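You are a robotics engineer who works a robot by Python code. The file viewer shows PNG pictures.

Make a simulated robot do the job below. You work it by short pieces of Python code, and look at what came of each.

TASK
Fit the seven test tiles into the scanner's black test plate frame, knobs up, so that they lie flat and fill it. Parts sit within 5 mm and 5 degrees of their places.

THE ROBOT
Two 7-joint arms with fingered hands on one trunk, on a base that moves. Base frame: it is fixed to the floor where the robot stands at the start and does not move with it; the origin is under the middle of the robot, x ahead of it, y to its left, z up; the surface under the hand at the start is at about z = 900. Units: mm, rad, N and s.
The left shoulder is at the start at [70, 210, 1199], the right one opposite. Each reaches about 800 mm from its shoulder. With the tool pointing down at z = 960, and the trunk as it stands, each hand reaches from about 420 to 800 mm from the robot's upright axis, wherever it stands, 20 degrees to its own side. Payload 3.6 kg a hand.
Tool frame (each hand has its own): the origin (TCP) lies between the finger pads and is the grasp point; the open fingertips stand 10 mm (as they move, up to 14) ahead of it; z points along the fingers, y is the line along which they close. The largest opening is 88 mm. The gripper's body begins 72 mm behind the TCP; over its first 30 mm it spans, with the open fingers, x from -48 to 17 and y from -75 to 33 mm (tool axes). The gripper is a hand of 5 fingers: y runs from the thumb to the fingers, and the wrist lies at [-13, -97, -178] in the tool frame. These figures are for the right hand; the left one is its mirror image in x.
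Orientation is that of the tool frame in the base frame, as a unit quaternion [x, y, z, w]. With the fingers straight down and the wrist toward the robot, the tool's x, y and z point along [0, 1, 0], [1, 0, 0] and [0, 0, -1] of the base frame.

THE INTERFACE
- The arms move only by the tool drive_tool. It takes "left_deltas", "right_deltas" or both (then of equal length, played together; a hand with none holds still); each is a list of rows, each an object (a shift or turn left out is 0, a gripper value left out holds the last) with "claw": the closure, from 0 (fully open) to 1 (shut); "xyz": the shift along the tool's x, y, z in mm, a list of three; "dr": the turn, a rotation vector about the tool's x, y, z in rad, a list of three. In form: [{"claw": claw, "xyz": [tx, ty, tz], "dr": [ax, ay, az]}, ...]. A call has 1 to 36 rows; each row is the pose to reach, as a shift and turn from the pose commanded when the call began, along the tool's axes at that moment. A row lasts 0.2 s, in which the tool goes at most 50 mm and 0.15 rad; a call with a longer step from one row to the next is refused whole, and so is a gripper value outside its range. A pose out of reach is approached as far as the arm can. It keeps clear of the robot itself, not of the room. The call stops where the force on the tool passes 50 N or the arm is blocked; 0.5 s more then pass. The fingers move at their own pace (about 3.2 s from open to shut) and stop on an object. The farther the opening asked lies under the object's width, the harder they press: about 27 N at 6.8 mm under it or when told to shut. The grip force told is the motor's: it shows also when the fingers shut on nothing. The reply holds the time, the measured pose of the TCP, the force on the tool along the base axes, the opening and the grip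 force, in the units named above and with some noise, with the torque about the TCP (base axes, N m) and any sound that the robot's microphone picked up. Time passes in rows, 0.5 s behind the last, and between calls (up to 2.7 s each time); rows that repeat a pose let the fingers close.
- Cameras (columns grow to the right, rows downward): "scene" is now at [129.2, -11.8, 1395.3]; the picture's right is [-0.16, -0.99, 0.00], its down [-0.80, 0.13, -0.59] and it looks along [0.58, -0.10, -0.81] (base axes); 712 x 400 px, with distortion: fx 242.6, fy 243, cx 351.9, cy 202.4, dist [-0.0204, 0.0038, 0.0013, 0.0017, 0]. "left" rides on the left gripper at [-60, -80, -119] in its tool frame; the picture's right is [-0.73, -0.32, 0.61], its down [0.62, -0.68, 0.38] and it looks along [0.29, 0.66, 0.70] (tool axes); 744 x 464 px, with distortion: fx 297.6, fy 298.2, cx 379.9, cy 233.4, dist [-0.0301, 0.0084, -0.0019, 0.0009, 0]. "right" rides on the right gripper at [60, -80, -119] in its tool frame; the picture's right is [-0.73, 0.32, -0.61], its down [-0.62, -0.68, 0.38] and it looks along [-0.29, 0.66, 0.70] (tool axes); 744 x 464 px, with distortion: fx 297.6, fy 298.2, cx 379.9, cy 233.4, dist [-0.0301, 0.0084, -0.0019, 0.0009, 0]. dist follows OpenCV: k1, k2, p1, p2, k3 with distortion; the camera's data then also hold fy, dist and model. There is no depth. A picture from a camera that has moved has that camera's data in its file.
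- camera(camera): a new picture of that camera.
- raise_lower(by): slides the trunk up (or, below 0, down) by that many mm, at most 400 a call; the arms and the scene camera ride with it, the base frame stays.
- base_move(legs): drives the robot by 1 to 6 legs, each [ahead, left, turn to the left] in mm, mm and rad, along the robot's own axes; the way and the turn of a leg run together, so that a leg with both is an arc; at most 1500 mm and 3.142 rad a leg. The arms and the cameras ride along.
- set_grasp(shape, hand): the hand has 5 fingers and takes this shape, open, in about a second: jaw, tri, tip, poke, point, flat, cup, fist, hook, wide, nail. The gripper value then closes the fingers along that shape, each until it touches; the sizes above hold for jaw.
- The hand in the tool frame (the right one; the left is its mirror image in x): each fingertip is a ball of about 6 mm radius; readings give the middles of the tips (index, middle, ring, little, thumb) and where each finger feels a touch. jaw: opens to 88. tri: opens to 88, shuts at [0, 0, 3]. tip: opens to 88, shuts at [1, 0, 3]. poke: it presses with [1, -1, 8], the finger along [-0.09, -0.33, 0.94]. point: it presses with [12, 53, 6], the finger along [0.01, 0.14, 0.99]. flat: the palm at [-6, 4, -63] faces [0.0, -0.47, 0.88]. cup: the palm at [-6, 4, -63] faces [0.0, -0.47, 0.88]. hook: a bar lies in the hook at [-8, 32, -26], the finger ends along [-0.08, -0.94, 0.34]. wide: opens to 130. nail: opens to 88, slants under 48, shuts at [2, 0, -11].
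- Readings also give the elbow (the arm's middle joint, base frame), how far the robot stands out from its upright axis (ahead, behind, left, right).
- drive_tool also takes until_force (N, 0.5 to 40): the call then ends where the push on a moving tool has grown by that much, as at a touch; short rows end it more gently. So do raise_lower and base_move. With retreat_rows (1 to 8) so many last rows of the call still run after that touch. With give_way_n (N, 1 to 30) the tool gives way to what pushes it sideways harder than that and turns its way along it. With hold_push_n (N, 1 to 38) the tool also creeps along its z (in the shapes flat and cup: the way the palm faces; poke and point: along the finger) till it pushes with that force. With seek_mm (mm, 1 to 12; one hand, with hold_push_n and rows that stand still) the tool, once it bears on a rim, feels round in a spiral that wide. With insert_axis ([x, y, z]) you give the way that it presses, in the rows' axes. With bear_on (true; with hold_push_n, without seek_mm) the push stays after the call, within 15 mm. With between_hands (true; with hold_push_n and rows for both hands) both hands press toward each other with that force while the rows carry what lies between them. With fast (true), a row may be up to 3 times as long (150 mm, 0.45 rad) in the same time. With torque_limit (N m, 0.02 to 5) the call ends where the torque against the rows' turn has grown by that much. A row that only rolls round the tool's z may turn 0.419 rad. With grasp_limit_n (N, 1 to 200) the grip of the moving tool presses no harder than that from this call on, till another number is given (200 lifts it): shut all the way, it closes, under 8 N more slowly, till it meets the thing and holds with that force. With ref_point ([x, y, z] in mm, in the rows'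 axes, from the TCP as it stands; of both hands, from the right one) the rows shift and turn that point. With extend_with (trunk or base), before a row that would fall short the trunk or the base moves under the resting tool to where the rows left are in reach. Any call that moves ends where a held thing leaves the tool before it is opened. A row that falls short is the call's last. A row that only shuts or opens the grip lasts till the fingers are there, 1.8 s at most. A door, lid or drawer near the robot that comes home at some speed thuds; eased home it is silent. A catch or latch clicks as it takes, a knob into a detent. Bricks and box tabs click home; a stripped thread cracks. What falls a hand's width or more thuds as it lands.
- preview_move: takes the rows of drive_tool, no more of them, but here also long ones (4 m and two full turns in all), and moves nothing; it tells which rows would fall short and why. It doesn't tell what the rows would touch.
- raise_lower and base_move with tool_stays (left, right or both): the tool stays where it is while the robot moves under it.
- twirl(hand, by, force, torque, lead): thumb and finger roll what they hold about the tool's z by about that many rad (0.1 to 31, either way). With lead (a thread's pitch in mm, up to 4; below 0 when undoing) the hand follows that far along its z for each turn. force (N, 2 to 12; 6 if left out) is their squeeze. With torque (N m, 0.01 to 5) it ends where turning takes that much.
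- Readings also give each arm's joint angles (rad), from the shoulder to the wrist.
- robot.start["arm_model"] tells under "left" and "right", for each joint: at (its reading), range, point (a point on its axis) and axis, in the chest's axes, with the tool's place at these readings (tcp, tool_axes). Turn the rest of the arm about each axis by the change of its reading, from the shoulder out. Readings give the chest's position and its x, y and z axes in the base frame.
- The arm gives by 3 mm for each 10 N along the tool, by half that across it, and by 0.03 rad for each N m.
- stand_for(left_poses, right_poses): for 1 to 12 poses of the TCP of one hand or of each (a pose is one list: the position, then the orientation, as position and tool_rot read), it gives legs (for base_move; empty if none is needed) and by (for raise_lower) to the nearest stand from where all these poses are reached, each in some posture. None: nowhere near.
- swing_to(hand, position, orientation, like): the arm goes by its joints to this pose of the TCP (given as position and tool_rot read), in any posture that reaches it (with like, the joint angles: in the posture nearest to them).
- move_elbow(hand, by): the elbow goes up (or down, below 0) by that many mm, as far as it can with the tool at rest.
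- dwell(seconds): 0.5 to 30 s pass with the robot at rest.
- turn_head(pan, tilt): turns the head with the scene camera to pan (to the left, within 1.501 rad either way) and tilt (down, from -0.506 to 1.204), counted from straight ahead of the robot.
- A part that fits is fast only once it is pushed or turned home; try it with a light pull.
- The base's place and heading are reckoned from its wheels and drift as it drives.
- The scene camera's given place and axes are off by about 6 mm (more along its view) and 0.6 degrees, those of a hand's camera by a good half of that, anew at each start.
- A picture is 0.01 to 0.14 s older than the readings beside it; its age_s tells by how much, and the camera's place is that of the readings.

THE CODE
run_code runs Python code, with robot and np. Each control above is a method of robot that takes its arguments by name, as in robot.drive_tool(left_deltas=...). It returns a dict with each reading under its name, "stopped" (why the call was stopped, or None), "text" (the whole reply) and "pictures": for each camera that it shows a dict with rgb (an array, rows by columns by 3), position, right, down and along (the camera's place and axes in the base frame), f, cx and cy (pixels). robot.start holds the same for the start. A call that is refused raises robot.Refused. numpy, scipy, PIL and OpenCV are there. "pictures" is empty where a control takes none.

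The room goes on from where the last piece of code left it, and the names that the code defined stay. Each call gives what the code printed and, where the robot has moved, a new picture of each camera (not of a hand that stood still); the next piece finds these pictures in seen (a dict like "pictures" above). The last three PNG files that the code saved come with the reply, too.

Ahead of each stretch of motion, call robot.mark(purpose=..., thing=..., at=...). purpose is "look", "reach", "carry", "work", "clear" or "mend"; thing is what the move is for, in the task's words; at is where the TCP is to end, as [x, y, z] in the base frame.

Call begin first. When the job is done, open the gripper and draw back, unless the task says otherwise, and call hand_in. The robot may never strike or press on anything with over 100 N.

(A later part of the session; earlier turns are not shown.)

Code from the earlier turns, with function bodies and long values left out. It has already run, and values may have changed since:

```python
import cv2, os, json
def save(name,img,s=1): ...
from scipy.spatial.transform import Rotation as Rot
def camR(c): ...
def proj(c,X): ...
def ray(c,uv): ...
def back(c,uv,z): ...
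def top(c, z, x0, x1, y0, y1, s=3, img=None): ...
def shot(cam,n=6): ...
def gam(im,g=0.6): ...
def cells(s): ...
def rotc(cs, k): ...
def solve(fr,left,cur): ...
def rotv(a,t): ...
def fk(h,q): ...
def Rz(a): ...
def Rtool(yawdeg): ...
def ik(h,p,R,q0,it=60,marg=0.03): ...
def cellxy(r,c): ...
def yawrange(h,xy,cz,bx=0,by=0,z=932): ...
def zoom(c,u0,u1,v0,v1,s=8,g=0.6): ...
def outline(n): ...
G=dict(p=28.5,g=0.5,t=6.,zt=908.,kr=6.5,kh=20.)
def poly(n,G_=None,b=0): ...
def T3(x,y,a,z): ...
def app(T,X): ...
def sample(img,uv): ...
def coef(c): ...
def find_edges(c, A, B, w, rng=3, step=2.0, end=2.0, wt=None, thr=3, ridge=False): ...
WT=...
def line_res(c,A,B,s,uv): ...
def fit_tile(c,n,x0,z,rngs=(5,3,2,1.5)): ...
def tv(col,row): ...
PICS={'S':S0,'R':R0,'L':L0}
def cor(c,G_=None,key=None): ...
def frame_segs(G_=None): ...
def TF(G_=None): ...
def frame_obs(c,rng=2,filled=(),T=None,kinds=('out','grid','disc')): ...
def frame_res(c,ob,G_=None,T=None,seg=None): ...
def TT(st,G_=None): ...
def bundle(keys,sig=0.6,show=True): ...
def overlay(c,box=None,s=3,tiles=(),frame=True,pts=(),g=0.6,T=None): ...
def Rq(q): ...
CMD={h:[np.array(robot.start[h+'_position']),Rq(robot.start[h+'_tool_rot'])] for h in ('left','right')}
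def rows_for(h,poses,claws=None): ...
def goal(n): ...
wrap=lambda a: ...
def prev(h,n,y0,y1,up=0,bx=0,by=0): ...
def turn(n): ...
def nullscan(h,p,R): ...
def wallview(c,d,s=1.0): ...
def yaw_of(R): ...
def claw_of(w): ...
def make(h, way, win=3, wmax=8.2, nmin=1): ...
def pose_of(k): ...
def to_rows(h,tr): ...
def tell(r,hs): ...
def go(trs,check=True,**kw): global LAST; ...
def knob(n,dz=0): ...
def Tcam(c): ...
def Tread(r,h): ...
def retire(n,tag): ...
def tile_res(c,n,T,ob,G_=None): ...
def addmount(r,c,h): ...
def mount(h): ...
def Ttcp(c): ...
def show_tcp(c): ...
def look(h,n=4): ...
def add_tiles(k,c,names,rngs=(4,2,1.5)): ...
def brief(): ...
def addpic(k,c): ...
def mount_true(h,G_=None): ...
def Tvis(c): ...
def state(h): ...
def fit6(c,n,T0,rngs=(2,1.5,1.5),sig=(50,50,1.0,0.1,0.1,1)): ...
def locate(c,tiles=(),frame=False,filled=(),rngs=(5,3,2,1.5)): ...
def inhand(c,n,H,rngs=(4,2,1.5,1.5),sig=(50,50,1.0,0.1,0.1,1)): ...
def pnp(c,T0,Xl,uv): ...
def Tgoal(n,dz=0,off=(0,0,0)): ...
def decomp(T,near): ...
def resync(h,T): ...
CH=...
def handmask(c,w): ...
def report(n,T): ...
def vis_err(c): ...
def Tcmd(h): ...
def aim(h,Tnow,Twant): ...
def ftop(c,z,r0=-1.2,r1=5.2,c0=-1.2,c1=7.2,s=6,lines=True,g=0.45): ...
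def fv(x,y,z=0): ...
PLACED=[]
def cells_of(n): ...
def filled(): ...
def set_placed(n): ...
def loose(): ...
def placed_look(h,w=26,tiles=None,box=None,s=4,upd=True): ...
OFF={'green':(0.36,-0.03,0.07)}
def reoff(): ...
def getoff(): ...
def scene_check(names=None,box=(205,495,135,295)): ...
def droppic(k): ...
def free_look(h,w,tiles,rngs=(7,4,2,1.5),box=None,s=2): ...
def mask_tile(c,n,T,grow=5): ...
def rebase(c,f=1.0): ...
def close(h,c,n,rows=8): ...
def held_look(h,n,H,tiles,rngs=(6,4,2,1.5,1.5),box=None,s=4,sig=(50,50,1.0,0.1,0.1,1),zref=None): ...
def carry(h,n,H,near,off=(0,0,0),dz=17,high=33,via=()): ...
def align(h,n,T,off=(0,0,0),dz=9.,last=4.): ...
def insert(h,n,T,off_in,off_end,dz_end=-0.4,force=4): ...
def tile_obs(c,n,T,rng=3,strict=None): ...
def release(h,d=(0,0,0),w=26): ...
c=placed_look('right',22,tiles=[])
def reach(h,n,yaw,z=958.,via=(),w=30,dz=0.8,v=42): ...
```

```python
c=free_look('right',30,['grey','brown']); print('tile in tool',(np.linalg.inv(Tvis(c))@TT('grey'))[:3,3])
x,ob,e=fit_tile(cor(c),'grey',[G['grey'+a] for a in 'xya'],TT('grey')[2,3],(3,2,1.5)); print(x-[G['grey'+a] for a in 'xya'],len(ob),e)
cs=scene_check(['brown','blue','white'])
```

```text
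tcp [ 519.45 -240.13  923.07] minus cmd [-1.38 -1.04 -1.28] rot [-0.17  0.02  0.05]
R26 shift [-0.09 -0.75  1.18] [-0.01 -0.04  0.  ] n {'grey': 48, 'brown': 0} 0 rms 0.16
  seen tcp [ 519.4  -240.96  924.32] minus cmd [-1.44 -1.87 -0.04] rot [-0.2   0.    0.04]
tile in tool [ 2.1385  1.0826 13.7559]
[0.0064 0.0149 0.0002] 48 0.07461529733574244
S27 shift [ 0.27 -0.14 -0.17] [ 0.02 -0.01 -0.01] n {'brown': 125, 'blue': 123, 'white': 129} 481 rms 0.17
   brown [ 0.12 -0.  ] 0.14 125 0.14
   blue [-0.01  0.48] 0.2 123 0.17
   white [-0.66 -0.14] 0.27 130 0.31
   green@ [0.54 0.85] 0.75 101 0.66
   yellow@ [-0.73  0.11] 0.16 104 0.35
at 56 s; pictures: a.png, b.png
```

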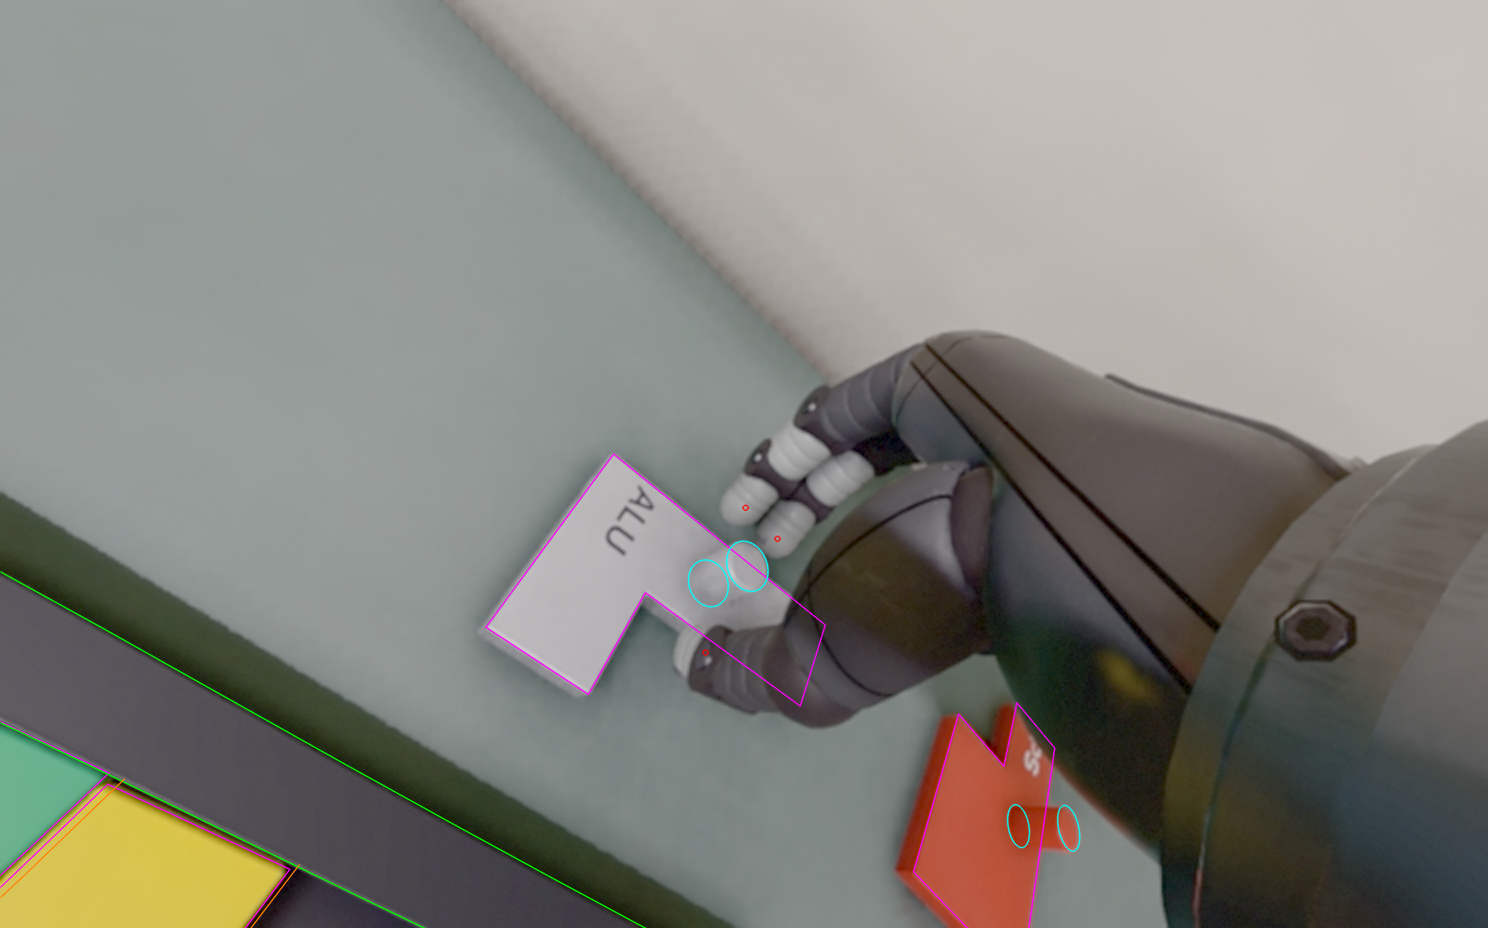

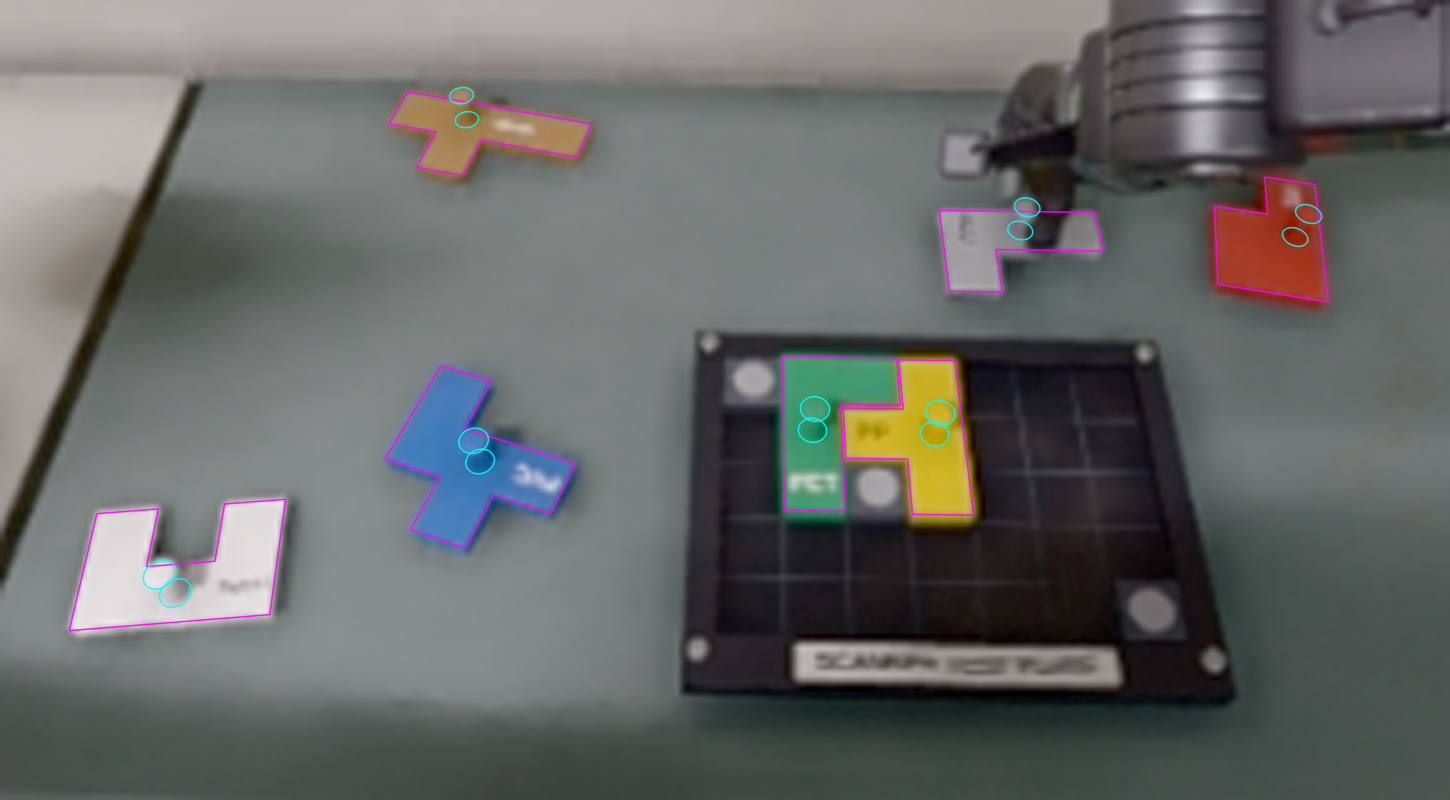

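```python
def _tile_obs(c,n,T,rng=3,strict=None):
    strict=(c['cam']!='scene' and np.linalg.norm(T[:3,3]-c['position'])<300) if strict is None else strict
    Pw=app(T,poly(n)); ob=[]; nm=n.rstrip('0123456789@')
    kn=proj(c,app(T,np.array([[G['kr']*np.cos(a),G['kr']*np.sin(a),z] for z in (0,G['kh']) for a in np.linspace(0,6.28,24)])))
    hull=cv2.convexHull(kn.astype(np.float32)); dn=-T[:3,2]*G['t']; topf=proj(c,Pw).astype(np.float32)
    for i in range(len(Pw)):
        A,B=Pw[i],Pw[(i+1)%len(Pw)]; w=np.cross(T[:3,2],B-A); w/=np.linalg.norm(w)
        M=(A+B)/2; q=proj(c,np.array([M,M+(B-A)*.02,M+dn])); tg=q[1]-q[0]; tg/=np.linalg.norm(tg)+1e-9
        sw=abs((q[2]-q[0])@[tg[1],-tg[0]]) if (c['position']-M)@w<0 else 0
        if sw<=0.7: jobs=[(0,0,CH[nm])]
        elif nm in('grey','white'): jobs=([(0,1,WT[nm])] if (sw>2.8 or rng>2 or not strict) else [])+([(1,0,WT[nm])] if sw>2.8 and rng<=2 else [])
        else: jobs=[(1,0,CH[nm])]+([(0,1,WT[nm])] if sw>2.8 and rng<=2 else [])
        if not strict and sw<2.8: jobs=[(0,0,WT[nm])]
        for lv,bv,wt in jobs:
            uv,s=find_edges(c,A+lv*dn,B+lv*dn,w,rng,wt=wt,end=2.5,thr=2)
            for u,ss in zip(uv,s):
                pt=(float(u[0]),float(u[1]))
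                if lv and sw>3 and cv2.pointPolygonTest(topf,pt,True)>-2: continue
                if cv2.pointPolygonTest(hull,pt,True)<-2.5: ob.append((i,ss,u[0],u[1],lv,bv))
    return np.array(ob).reshape(-1,6)
def close(h,c,n,rows=7):
    e=(np.linalg.inv(Tvis(c))@TT(n))[:3,3]-np.array([0.2 if h=='left' else -0.2,-0.5,13.5])
    k=state(h); k[:3]+=CMD[h][1]@e; k0=k.copy(); k[4]=1; k0[4]+=0.04
    r=go({h:np.array(([k0] if np.linalg.norm(e)>1.5 else [])+[k]*rows)},grasp_limit_n=8); print(r[h+'_fingertips']); return r
r=close('right',c,'grey')
```

```text
right t 59.2 pos [520.9, -237.8, 922.9] err [-1.9 -0.7 -1.2] yaw -10.0 roterr [-0.18 -0.15  0.02] F [-0.6, 0.1, 1.2] M [0.0, 0.03, -0.03] w 5.0 gf 6.1
   q [1.794, 0.958, -2.173, 2.032, 0.771, -1.026, 1.576] elbow [262.4, -448.6, 1229.2] chest [4.0, -0.6, 1197.8]
   stopped None {'left_mean force': [0.09, -0.02, 0.0], 'right_mean force': [-0.25, 0.08, 0.2], 'right_touch': [[2.4, 0.8, 1.6], [-6.5, 5.5, 4.3], None, None, [-2.5, -5.9, 2.1]], "right joints allow a turn about the tool's z of": [1.745, -0.698]}
[[7.3, 2.2, 2.0], [-7.6, 9.4, 3.7], [-21.0, -5.9, -53.6], [-31.1, -5.2, -59.1], [1.6, -9.8, 2.6]]
at 59 s; pictures: scene, right
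```

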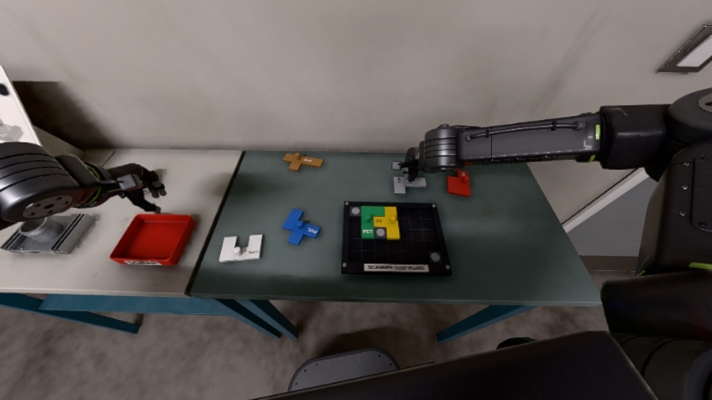

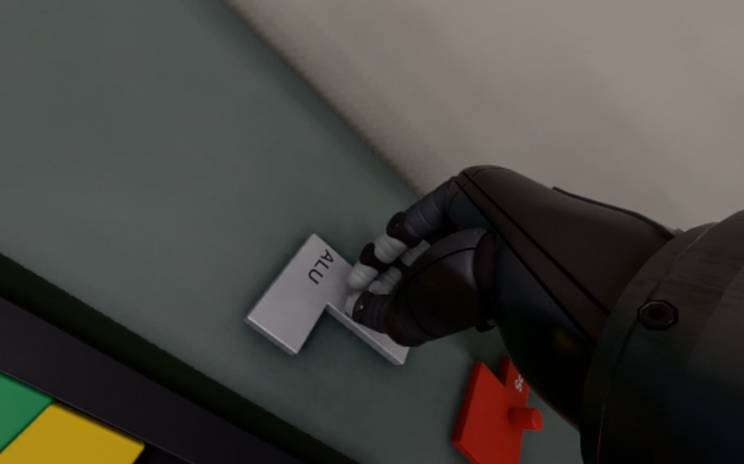

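```python
c,T,H=held_look('right','grey',None,['red']); H0=H.copy()
```

```text
tcp [ 520.15 -238.04  922.11] minus cmd [-2.64 -0.97 -1.99] rot [-0.25  0.01  0.1 ]
R28 shift [ 1.68 -0.92  0.88] [-0.05 -0.08  0.03] n {'red': 108} 0 rms 0.21
  seen tcp [ 521.98 -239.09  923.16] minus cmd [-0.81 -2.02 -0.94] rot [-0.32 -0.05  0.12]
grey pos [ 519.95 -241.05  910.25] yaw -13.0 tilt [-0.27 -0.05] sd [0.09 0.17 0.22] [0.28 0.33 0.13] n 87 med 0.09
  in tool [-2.21 -1.69 12.92] change [-2.08 -0.53  0.32] [-0.09 -0.26  2.83]
at 59 s; pictures: a.png
```

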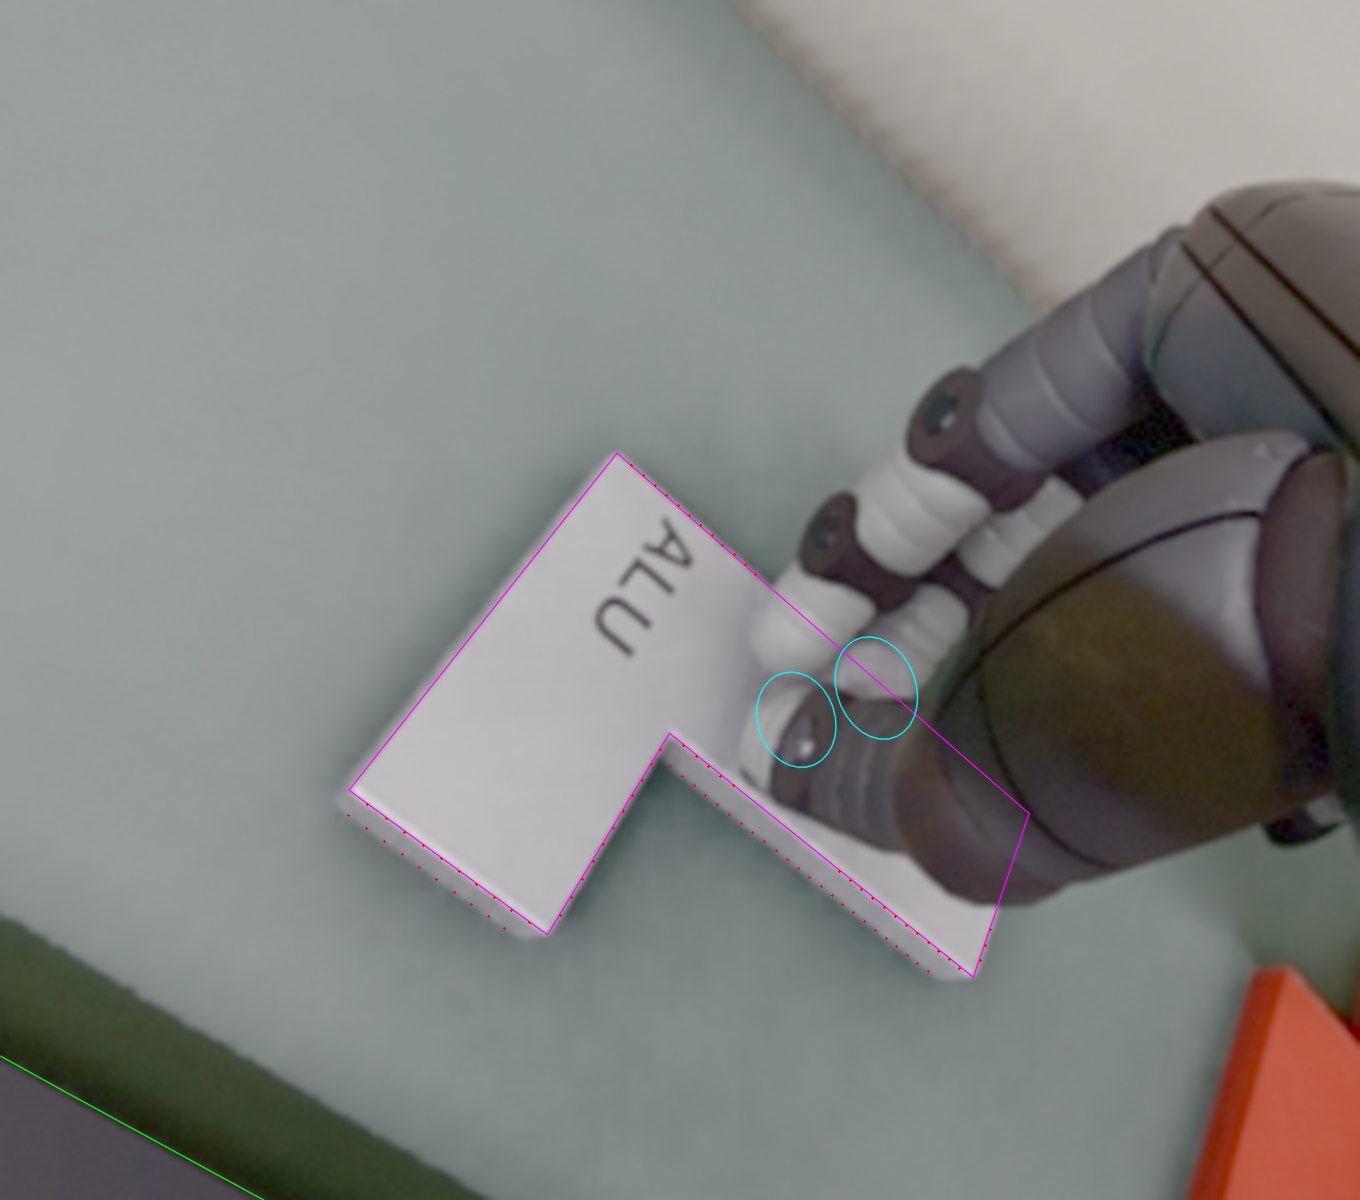

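```python
def expect(h,H,rx=3.0):
    H2=H.copy(); R=Rot.from_rotvec(np.radians([rx,0,0])).as_matrix(); pv=np.array([0,0,3.]); H2[:3,:3]=R@H[:3,:3]; H2[:3,3]=pv+R@(H[:3,3]-pv)-[0,0,1]; return H2
rebase(c,0.5); H=expect('right',H)
r=carry('right','grey',H,80,(-0.8,0.1,0),dz=19,high=36)
```

```text
{'p': array([389.0185, -70.2256, 947.323 ]), 'yaw': np.float64(82.28582424082711), 'tilt': array([ 0.0519, -0.008 ,  0.    ])}
19
right t 63.3 pos [386.9, -69.5, 947.5] err [-2.1  0.7  0.2] yaw 82.1 roterr [-0.23  0.28 -0.2 ] F [0.4, -0.6, -0.6] M [-0.01, 0.0, -0.01] w 3.0 gf 8.2
   q [1.799, 0.866, -2.115, 2.194, 1.644, -0.501, -0.248] elbow [284.1, -427.8, 1233.6] chest [2.4, 0.6, 1197.5]
   stopped None {'right_touch': [[1.7, 0.8, 2.7], [-6.4, 5.9, 4.6], None, None, [-2.4, -5.8, 3.3]], "right joints allow a turn about the tool's z of": [0.0, -2.967]}
[[8.0, 2.0, 2.8], [-7.6, 9.4, 3.7], [-20.9, -3.9, -55.6], [-31.1, -5.2, -59.1], [0.2, -9.5, 1.7]]
at 63 s; pictures: scene, right
```

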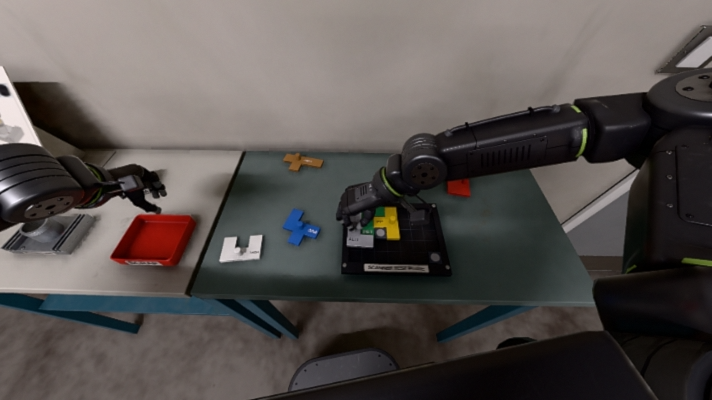

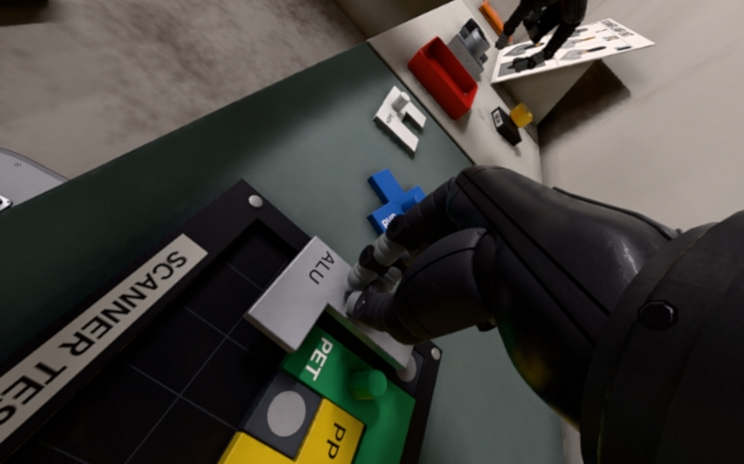

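```python
c,T,H=held_look('right','grey',H,['blue','white','brown'],rngs=(8,6,4,2,1.5,1.5))
```

```text
tcp [387.85 -69.42 947.14] minus cmd [-1.17  0.8  -0.19] rot [-0.18  0.28 -0.12]
R29 shift [1.28 1.89 1.39] [0.09 0.01 0.05] n {'blue': 80, 'white': 130, 'brown': 1} 127 rms 0.22
  seen tcp [389.24 -67.75 948.46] minus cmd [0.22 2.48 1.13] rot [-0.28  0.24 -0.14]
grey pos [391.95 -69.68 935.39] yaw 76.06 tilt [-0.94 -2.63] sd [0.09 0.12 0.23] [0.27 0.27 0.12] n 114 med 0.11
  in tool [-2.99 -2.16 12.97] change [-0.77  0.04  1.16] [ 0.19 -3.09  2.81]
  grey off (frame axes) [-0.33  2.64 18.98] rot [-0.35 -2.77 -3.1 ] bottom corners x -2.19 0.84 y 0.34 4.88 z 16.92 21.05
at 63 s; pictures: a.png
```

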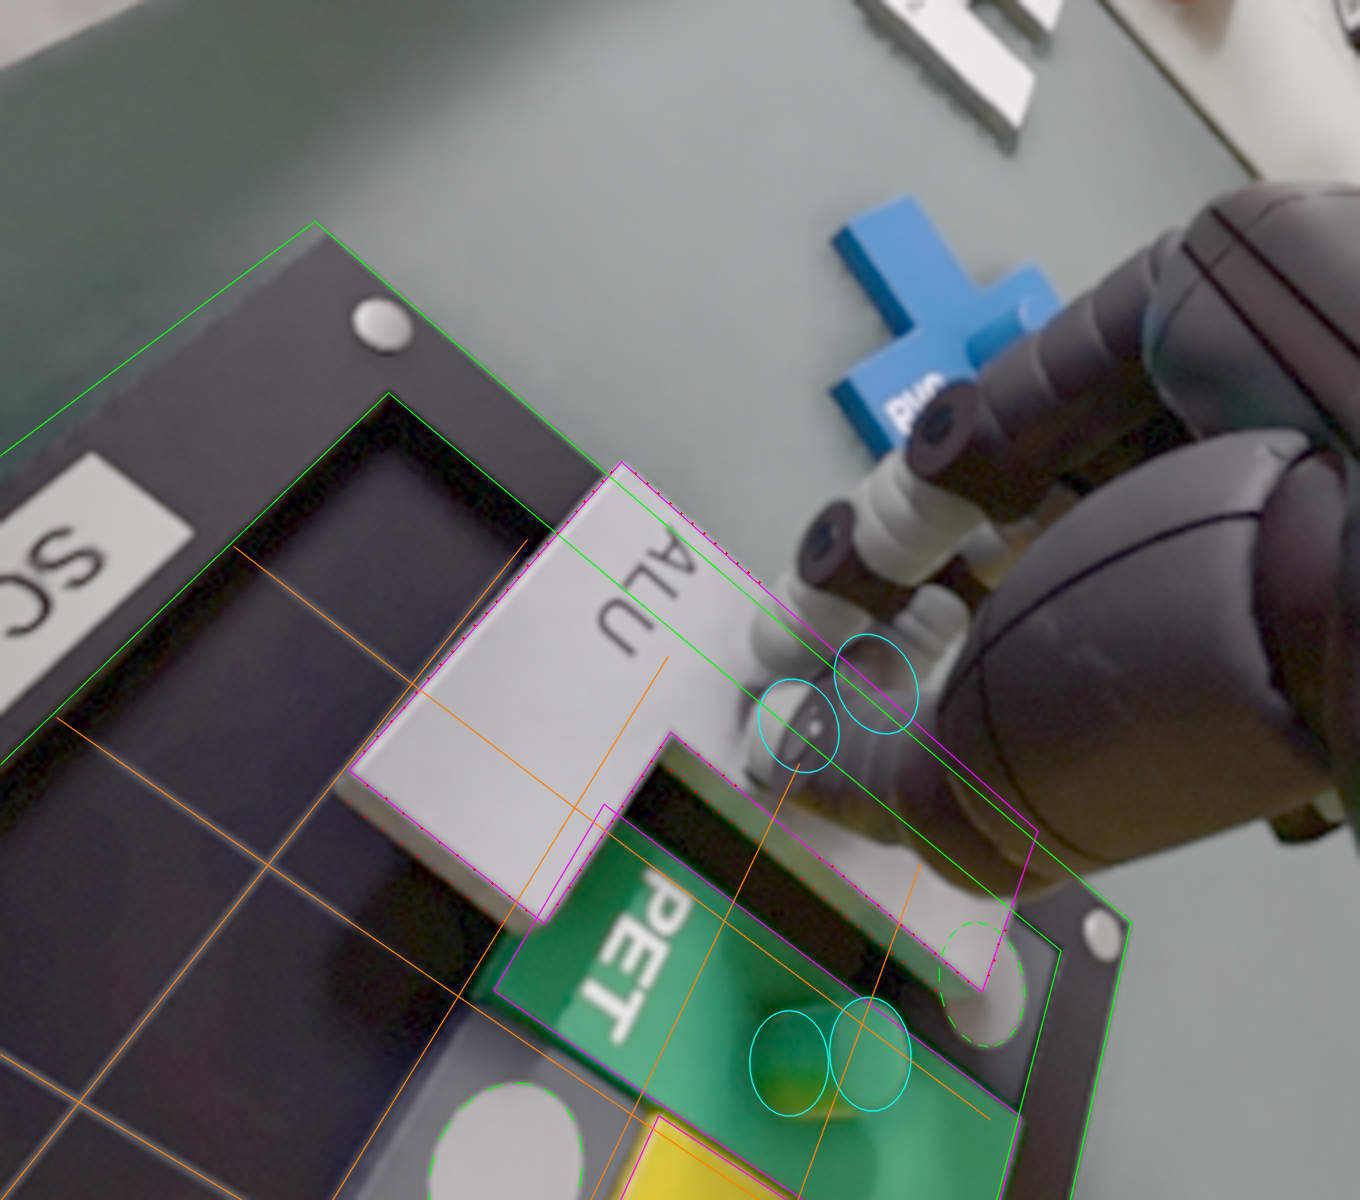

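```python
G['fw2']=22.
_frame_obs=frame_obs
def frame_obs(c,rng=2,filled=(),T=None,kinds=('out','grid','disc')):
    ob=_frame_obs(c,rng,filled,T,kinds); return ob[ob[:,0]!=1]
r=align('right','grey',T,(-0.8,0.15,0.2),dz=9.3)
```

```text
{'p': array([388.6817, -72.9158, 937.7547]), 'yaw': np.float64(85.5147170425225), 'tilt': array([0.066 , 0.0417, 0.    ])}
right t 64.7 pos [388.3, -71.4, 937.4] err [-0.4  1.5 -0.4] yaw 85.7 roterr [-0.35  0.1   0.25] F [-0.8, 0.2, -1.2] M [0.01, 0.01, -0.03] w 4.5 gf 8.1
   q [1.742, 0.864, -2.089, 2.129, 1.831, -0.531, -0.48] elbow [288.0, -427.3, 1221.6] chest [2.4, 0.6, 1197.8]
   stopped None {'right_touch': [[2.1, 0.4, 1.9], [-5.6, 5.6, 3.8], None, None, [-2.5, -6.1, 2.0]], "right joints allow a turn about the tool's z of": [0.0, -2.793]}
at 65 s; pictures: scene, right
```

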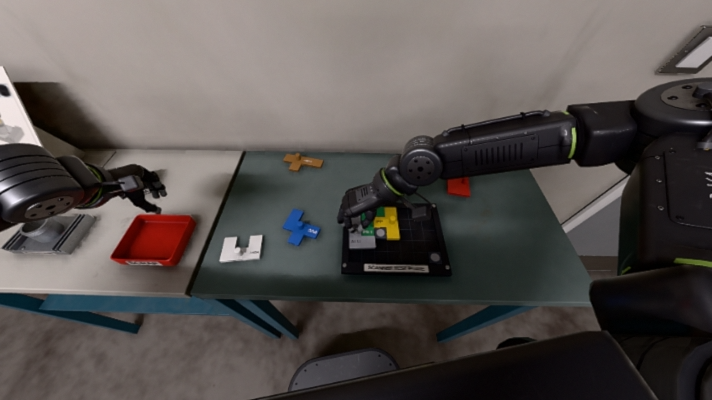

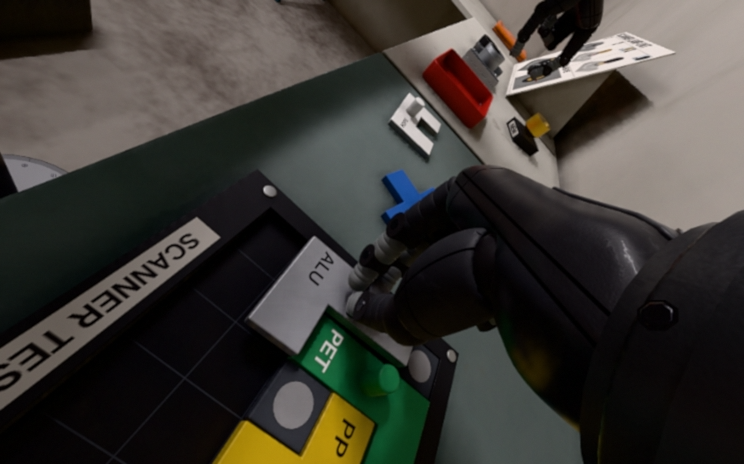

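```python
def neighbours(c,n,T,names=None,upd=False):
    m0=c['mask']; c['mask']=m0|mask_tile(c,n,T,3); cc=cor(c); c['mask']=m0
    for m in names or PLACED:
        x,ob,e=fit_tile(cc,m,[G[m+'@'+a] for a in 'xya'],TT(m+'@')[2,3],(2,1.5,1.5))
        if len(ob)>25:
            d=Rz(-G['fa'])[:2,:2]@(x[:2]-goal(m)[:2]); print('  ',m,'lies off',d.round(2),round(np.degrees(x[2]-goal(m)[2]),2),'n',len(ob),'edges',sorted(set(ob[:,0].astype(int).tolist())),'rms',round(e,2),'had',np.round(OFF.get(m,0),2))
c,T,H=held_look('right','grey',H,['blue','white'],box=(160,500,150,464)); neighbours(c,'grey',T)
```

```text
tcp [387.32 -72.5  937.41] minus cmd [-1.36  0.41 -0.35] rot [-0.24  0.02  0.18]
R30 shift [1.81 2.54 0.99] [ 0.08 -0.02  0.02] n {'blue': 65, 'white': 130} 129 rms 0.21
  seen tcp [389.3  -70.13 938.36] minus cmd [0.62 2.79 0.61] rot [-0.3  -0.03  0.14]
grey pos [391.19 -71.9  925.84] yaw 81.92 tilt [0.86 0.87] sd [0.22 0.17 0.34] [0.39 0.32 0.15] n 89 med 0.06
  in tool [-2.59 -2.33 12.3 ] change [ 0.4  -0.17 -0.67] [-0.68  1.3  -2.26]
  grey off (frame axes) [-0.66  0.32  9.43] rot [0.71 1.   2.76] bottom corners x -1.49 1.25 y -1.61 2.41 z 8.56 10.31
   green lies off [0.89 0.49] 0.23 n 64 edges [0, 2, 3, 5] rms 0.25 had [0.82 0.51 0.29]
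   yellow lies off [0.03 0.66] 0.52 n 49 edges [0, 1, 2, 6, 7] rms 0.15 had [0.1  0.43 0.61]
at 65 s; pictures: a.png
```

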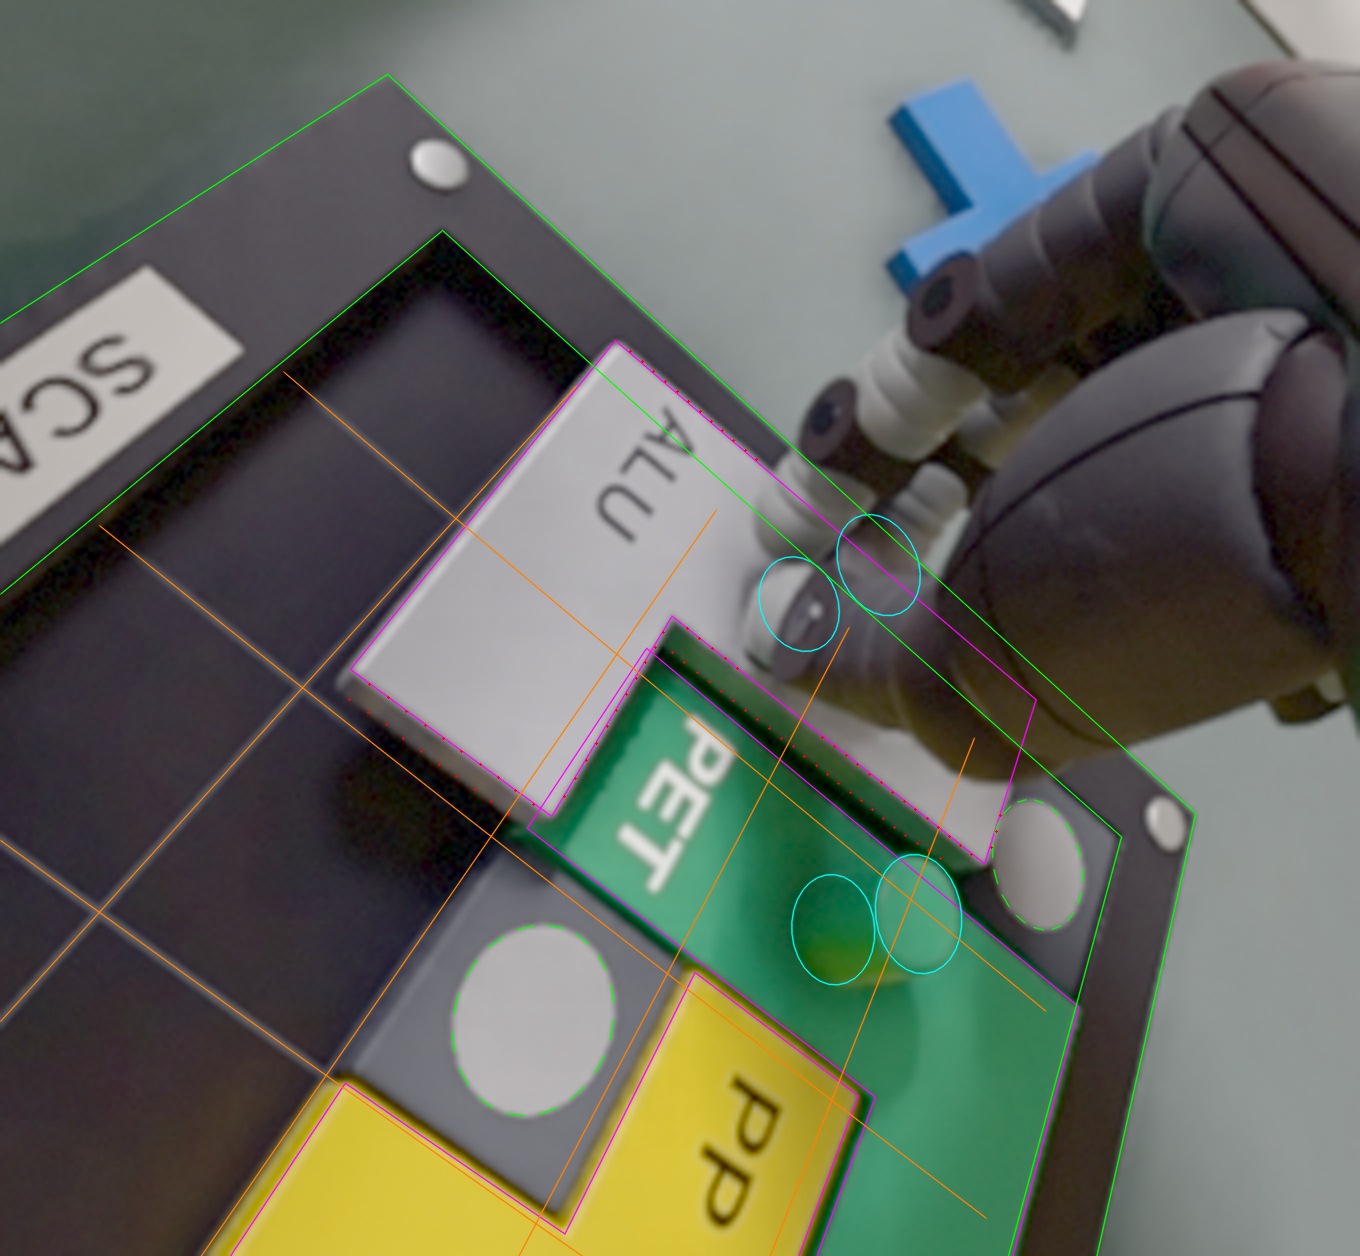

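```python
def trim(h,n,T,off,dz=8.3):
    w=aim(h,T,Tgoal(n,dz,off)); w['v']=3; w['n']=1; r=go({h:make(h,[w],win=0.6)}); print(r[h+'_fingertips']); return r
r=trim('right','grey',T,(-0.8,0.15,0.2))
```

```text
right t 65.6 pos [387.3, -72.7, 937.4] err [-1.   0.1  0.8] yaw 83.0 roterr [-0.14  0.04  0.04] F [0.1, 0.2, -2.3] M [0.01, -0.02, -0.03] w 4.6 gf 8.0
   q [1.775, 0.859, -2.129, 2.159, 1.726, -0.494, -0.347] elbow [287.4, -424.2, 1229.5] chest [2.3, 0.7, 1197.8]
   stopped None {'right_touch': [[0.8, 1.7, 2.4], [-7.1, 6.1, 3.2], None, None, [-1.9, -6.6, 2.0]], "right joints allow a turn about the tool's z of": [0.0, -2.793]}
[[6.2, 2.0, 1.8], [-8.2, 8.9, 3.4], [-20.9, -3.9, -55.6], [-31.1, -5.2, -59.1], [0.2, -9.5, 1.7]]
at 66 s; pictures: scene
```

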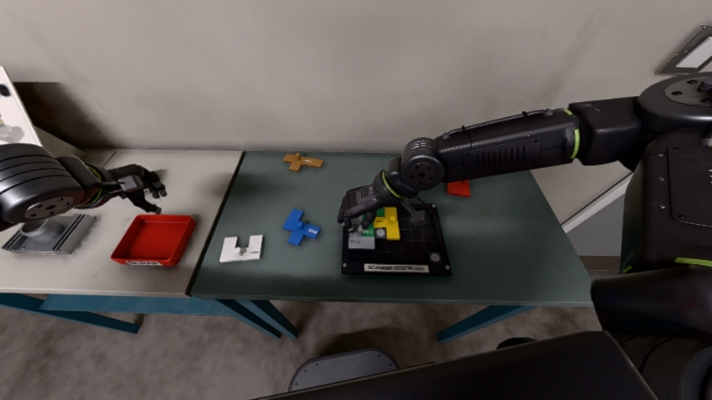

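```python
c,T,H=held_look('right','grey',H,['blue','white'],box=(160,500,150,464)); neighbours(c,'grey',T)
```

```text
tcp [387.21 -71.28 937.47] minus cmd [-1.09  1.47  0.88] rot [-0.02  0.08  0.13]
R31 shift [ 1.6   1.02 -0.06] [0.04 0.03 0.07] n {'blue': 73, 'white': 131} 139 rms 0.19
  seen tcp [388.82 -70.37 937.35] minus cmd [0.52 2.39 0.76] rot [-0.09  0.04  0.17]
grey pos [392.08 -72.29 924.49] yaw 77.89 tilt [-0.04 -1.48] sd [0.09 0.12 0.21] [0.27 0.25 0.12] n 108 med 0.07
  in tool [-3.86 -2.12 12.66] change [-1.27  0.21  0.36] [ 0.01 -1.62  1.44]
  grey off (frame axes) [0.29 0.1  8.08] rot [ 0.25 -1.46 -1.28] bottom corners x -0.45 0.79 y -0.79 1.07 z 6.84 9.2
   green lies off [0.9  0.51] 0.18 n 56 edges [0, 2, 3, 5] rms 0.25 had [0.82 0.51 0.29]
   yellow lies off [0.03 0.66] 0.54 n 49 edges [0, 1, 2, 6, 7] rms 0.17 had [0.1  0.43 0.61]
at 66 s; pictures: a.png
```

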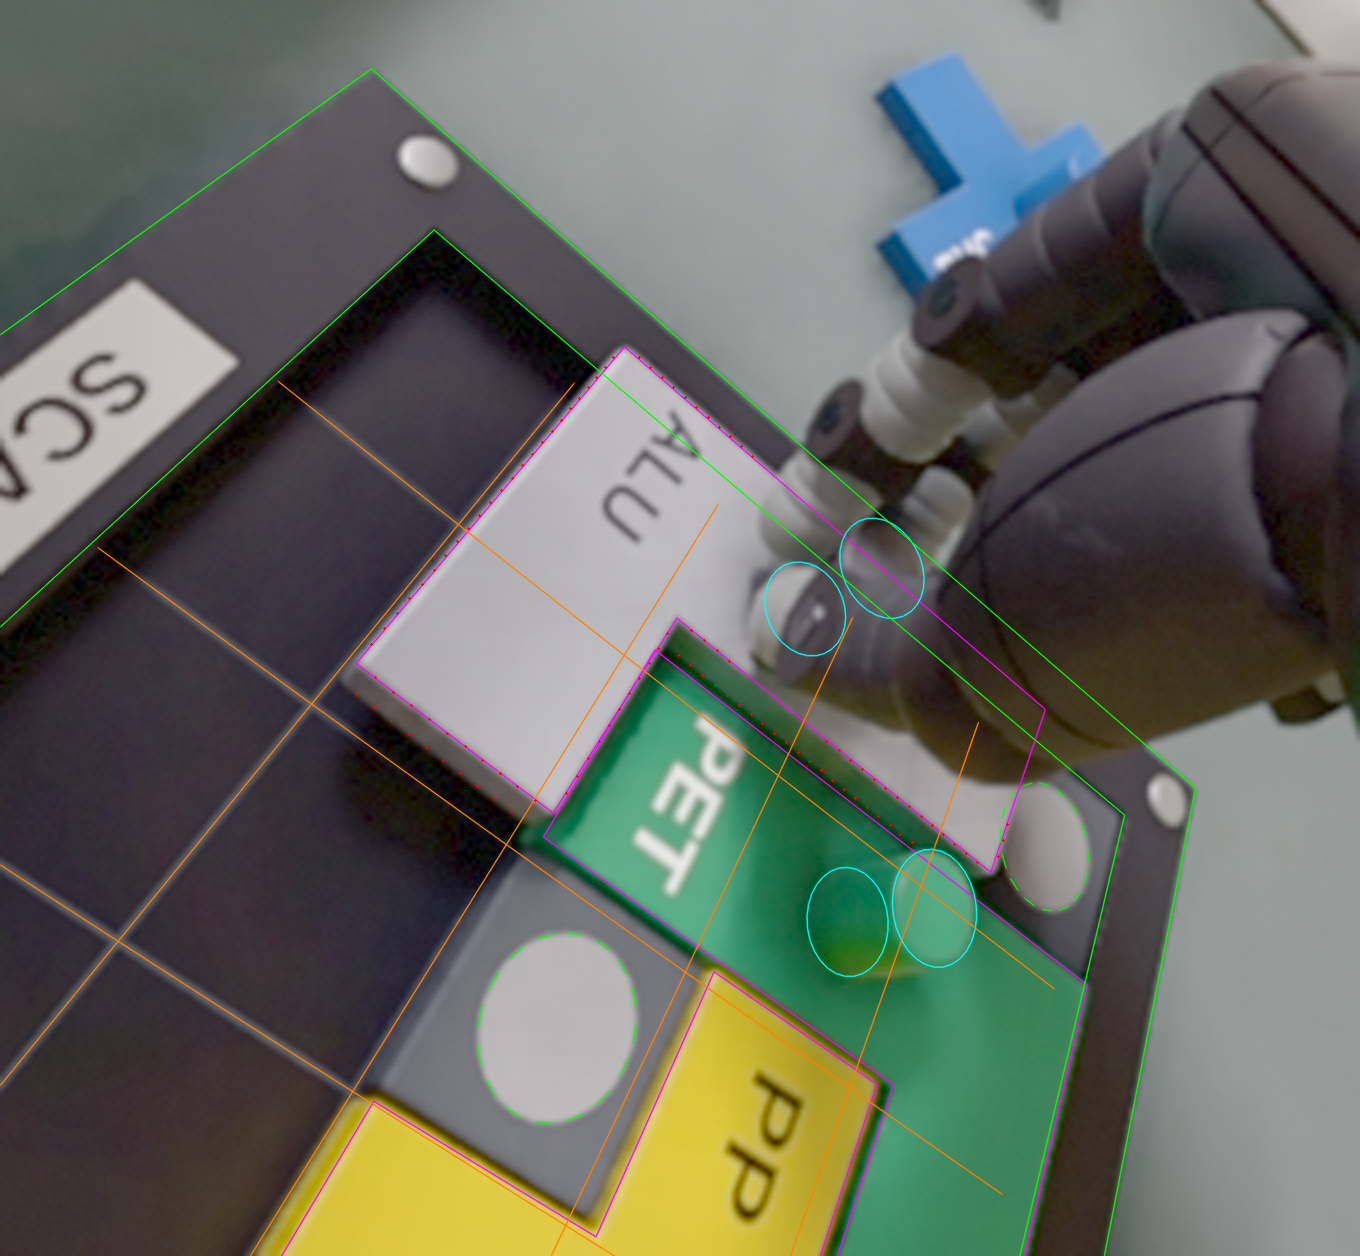

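```python
HS=[]
for k in ('R29','R30','R31'):
    T_,H_,ob=inhand(PICS[k],'grey',H,(6,4,2,1.5,1.5)); HS.append(H_)
def meanH(Hs,w=None):
    w=np.ones(len(Hs)) if w is None else np.array(w,float); M=np.tensordot(w/w.sum(),np.array(Hs),1); u,s,vt=np.linalg.svd(M[:3,:3]); M[:3,:3]=u@vt; return M
def Tway(n,dz,x=0,y=0,a=0,rx=0,ry=0):
    T=Tgoal(n,dz,(x,y,a)); R=Rot.from_rotvec(fv(*np.radians([rx,ry]))).as_matrix(); b=T[:3,3]-[0,0,G['t']]
    T[:3,:3]=R@T[:3,:3]; T[:3,3]=b+R@np.array([0,0,G['t']]); return T
def follow(h,Tnow,Ts,force=4,v=2.3,win=0.6):
    ws=[dict(aim(h,Tnow,T_),v=v,n=1.2) for T_ in Ts]
    r=go({h:make(h,ws,win=win)},**({'until_force':force} if force else {})); print(r[h+'_fingertips']); return r
Hm=meanH(HS,[.6,1,1.2]); Tm=Tvis(c)@Hm; report('grey',Tm)
r=follow('right',Tm,[Tway('grey',9.3,-1,-0.1,0.1,0,-4),Tway('grey',3.3,-1,0.1,0.1,0,-4),Tway('grey',1.2,0,0.1,0.1,0,-1),Tway('grey',0.3,1.0,0.1,0.1)])
```

```text
grey pos [391.97 -69.65 935.33] yaw 76.06 tilt [-0.89 -2.65] sd [0.09 0.12 0.22] [0.27 0.26 0.12] n 114 med 0.11
  in tool [-2.96 -2.12 13.03] change [0.9  0.   0.37] [0.61 0.32 0.83]
grey pos [391.17 -71.92 925.87] yaw 81.92 tilt [0.84 0.88] sd [0.22 0.17 0.33] [0.39 0.32 0.15] n 89 med 0.05
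  in tool [-2.56 -2.3  12.27] change [ 1.3  -0.18 -0.39] [ 0.02  1.63 -1.44]
grey pos [392.09 -72.28 924.47] yaw 77.89 tilt [-0.03 -1.49] sd [0.09 0.12 0.21] [0.27 0.25 0.12] n 108 med 0.07
  in tool [-3.87 -2.11 12.68] change [-0.01  0.01  0.02] [-0.01 -0.01 -0.  ]
  grey off (frame axes) [-0.36 -0.    8.15] rot [ 0.09 -0.84 -0.9 ] bottom corners x -0.91 -0.04 y -0.65 0.66 z 7.48 8.78
right t 67.5 pos [387.2, -72.5, 927.5] err [-2.6  0.5 -1.3] yaw 83.7 roterr [-0.25  0.21 -0.13] F [-2.2, 0.9, -0.2] M [0.01, 0.01, 0.03] w 4.7 gf 8.3
   q [1.74, 0.85, -2.114, 2.126, 1.773, -0.506, -0.414] elbow [288.8, -423.2, 1221.7] chest [2.8, 0.3, 1197.9]
   stopped None {'right_touch': [[2.0, 1.1, 1.6], [-7.3, 5.3, 3.6], None, None, [-2.1, -6.4, 2.1]], "right joints allow a turn about the tool's z of": [0.0, -2.793]}
[[6.2, 2.0, 1.8], [-8.2, 8.9, 3.4], [-20.9, -3.9, -55.6], [-31.1, -5.2, -59.1], [0.2, -9.5, 1.7]]
at 68 s; pictures: scene, right
```

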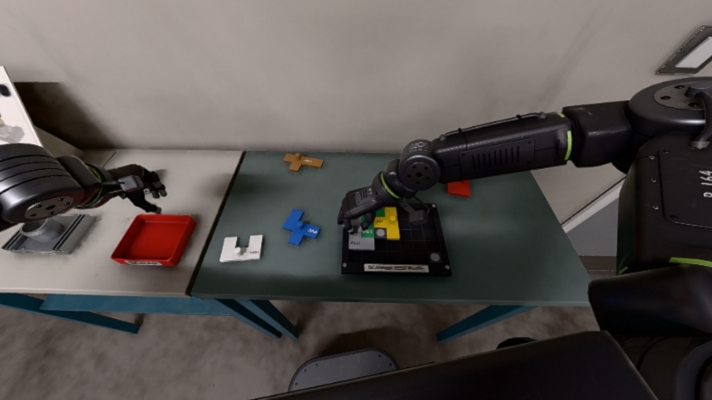

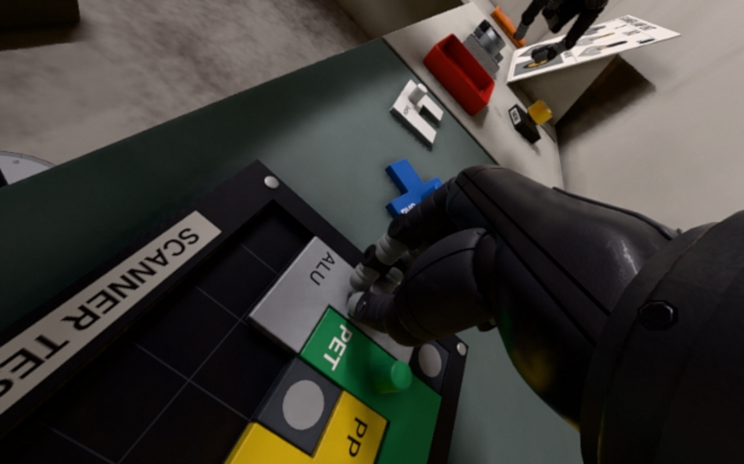

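```python
c,T,H=held_look('right','grey',Hm,['blue','white'],box=(160,500,150,464),rngs=(4,2,1.5,1.5)); neighbours(c,'grey',T)
```

```text
tcp [388.49 -73.13 929.39] minus cmd [-1.35 -0.15  0.6 ] rot [-0.3   0.07 -0.03]
R32 shift [1.38 2.66 0.03] [-0.06 -0.03 -0.03] n {'blue': 72, 'white': 131} 138 rms 0.2
  seen tcp [389.84 -70.32 929.5 ] minus cmd [0.   2.65 0.71] rot [-0.23  0.08 -0.02]
grey pos [392.36 -72.07 916.93] yaw 79.13 tilt [-0.11 -0.06] sd [0.26 0.22 0.4 ] [0.49 0.39 0.15] n 61 med 0.05
  in tool [-3.26 -2.02 12.36] change [-0.06  0.17 -0.25] [-0.04 -0.1  -0.06]
  grey off (frame axes) [0.52 0.38 0.52] rot [-0.09 -0.08 -0.04] bottom corners x 0.5 0.54 y 0.34 0.39 z 0.44 0.6
   green lies off [0.91 0.52] 0.22 n 55 edges [0, 2, 3, 5] rms 0.23 had [0.82 0.51 0.29]
   yellow lies off [0.02 0.67] 0.53 n 49 edges [0, 1, 2, 6, 7] rms 0.16 had [0.1  0.43 0.61]
at 68 s; pictures: a.png
```

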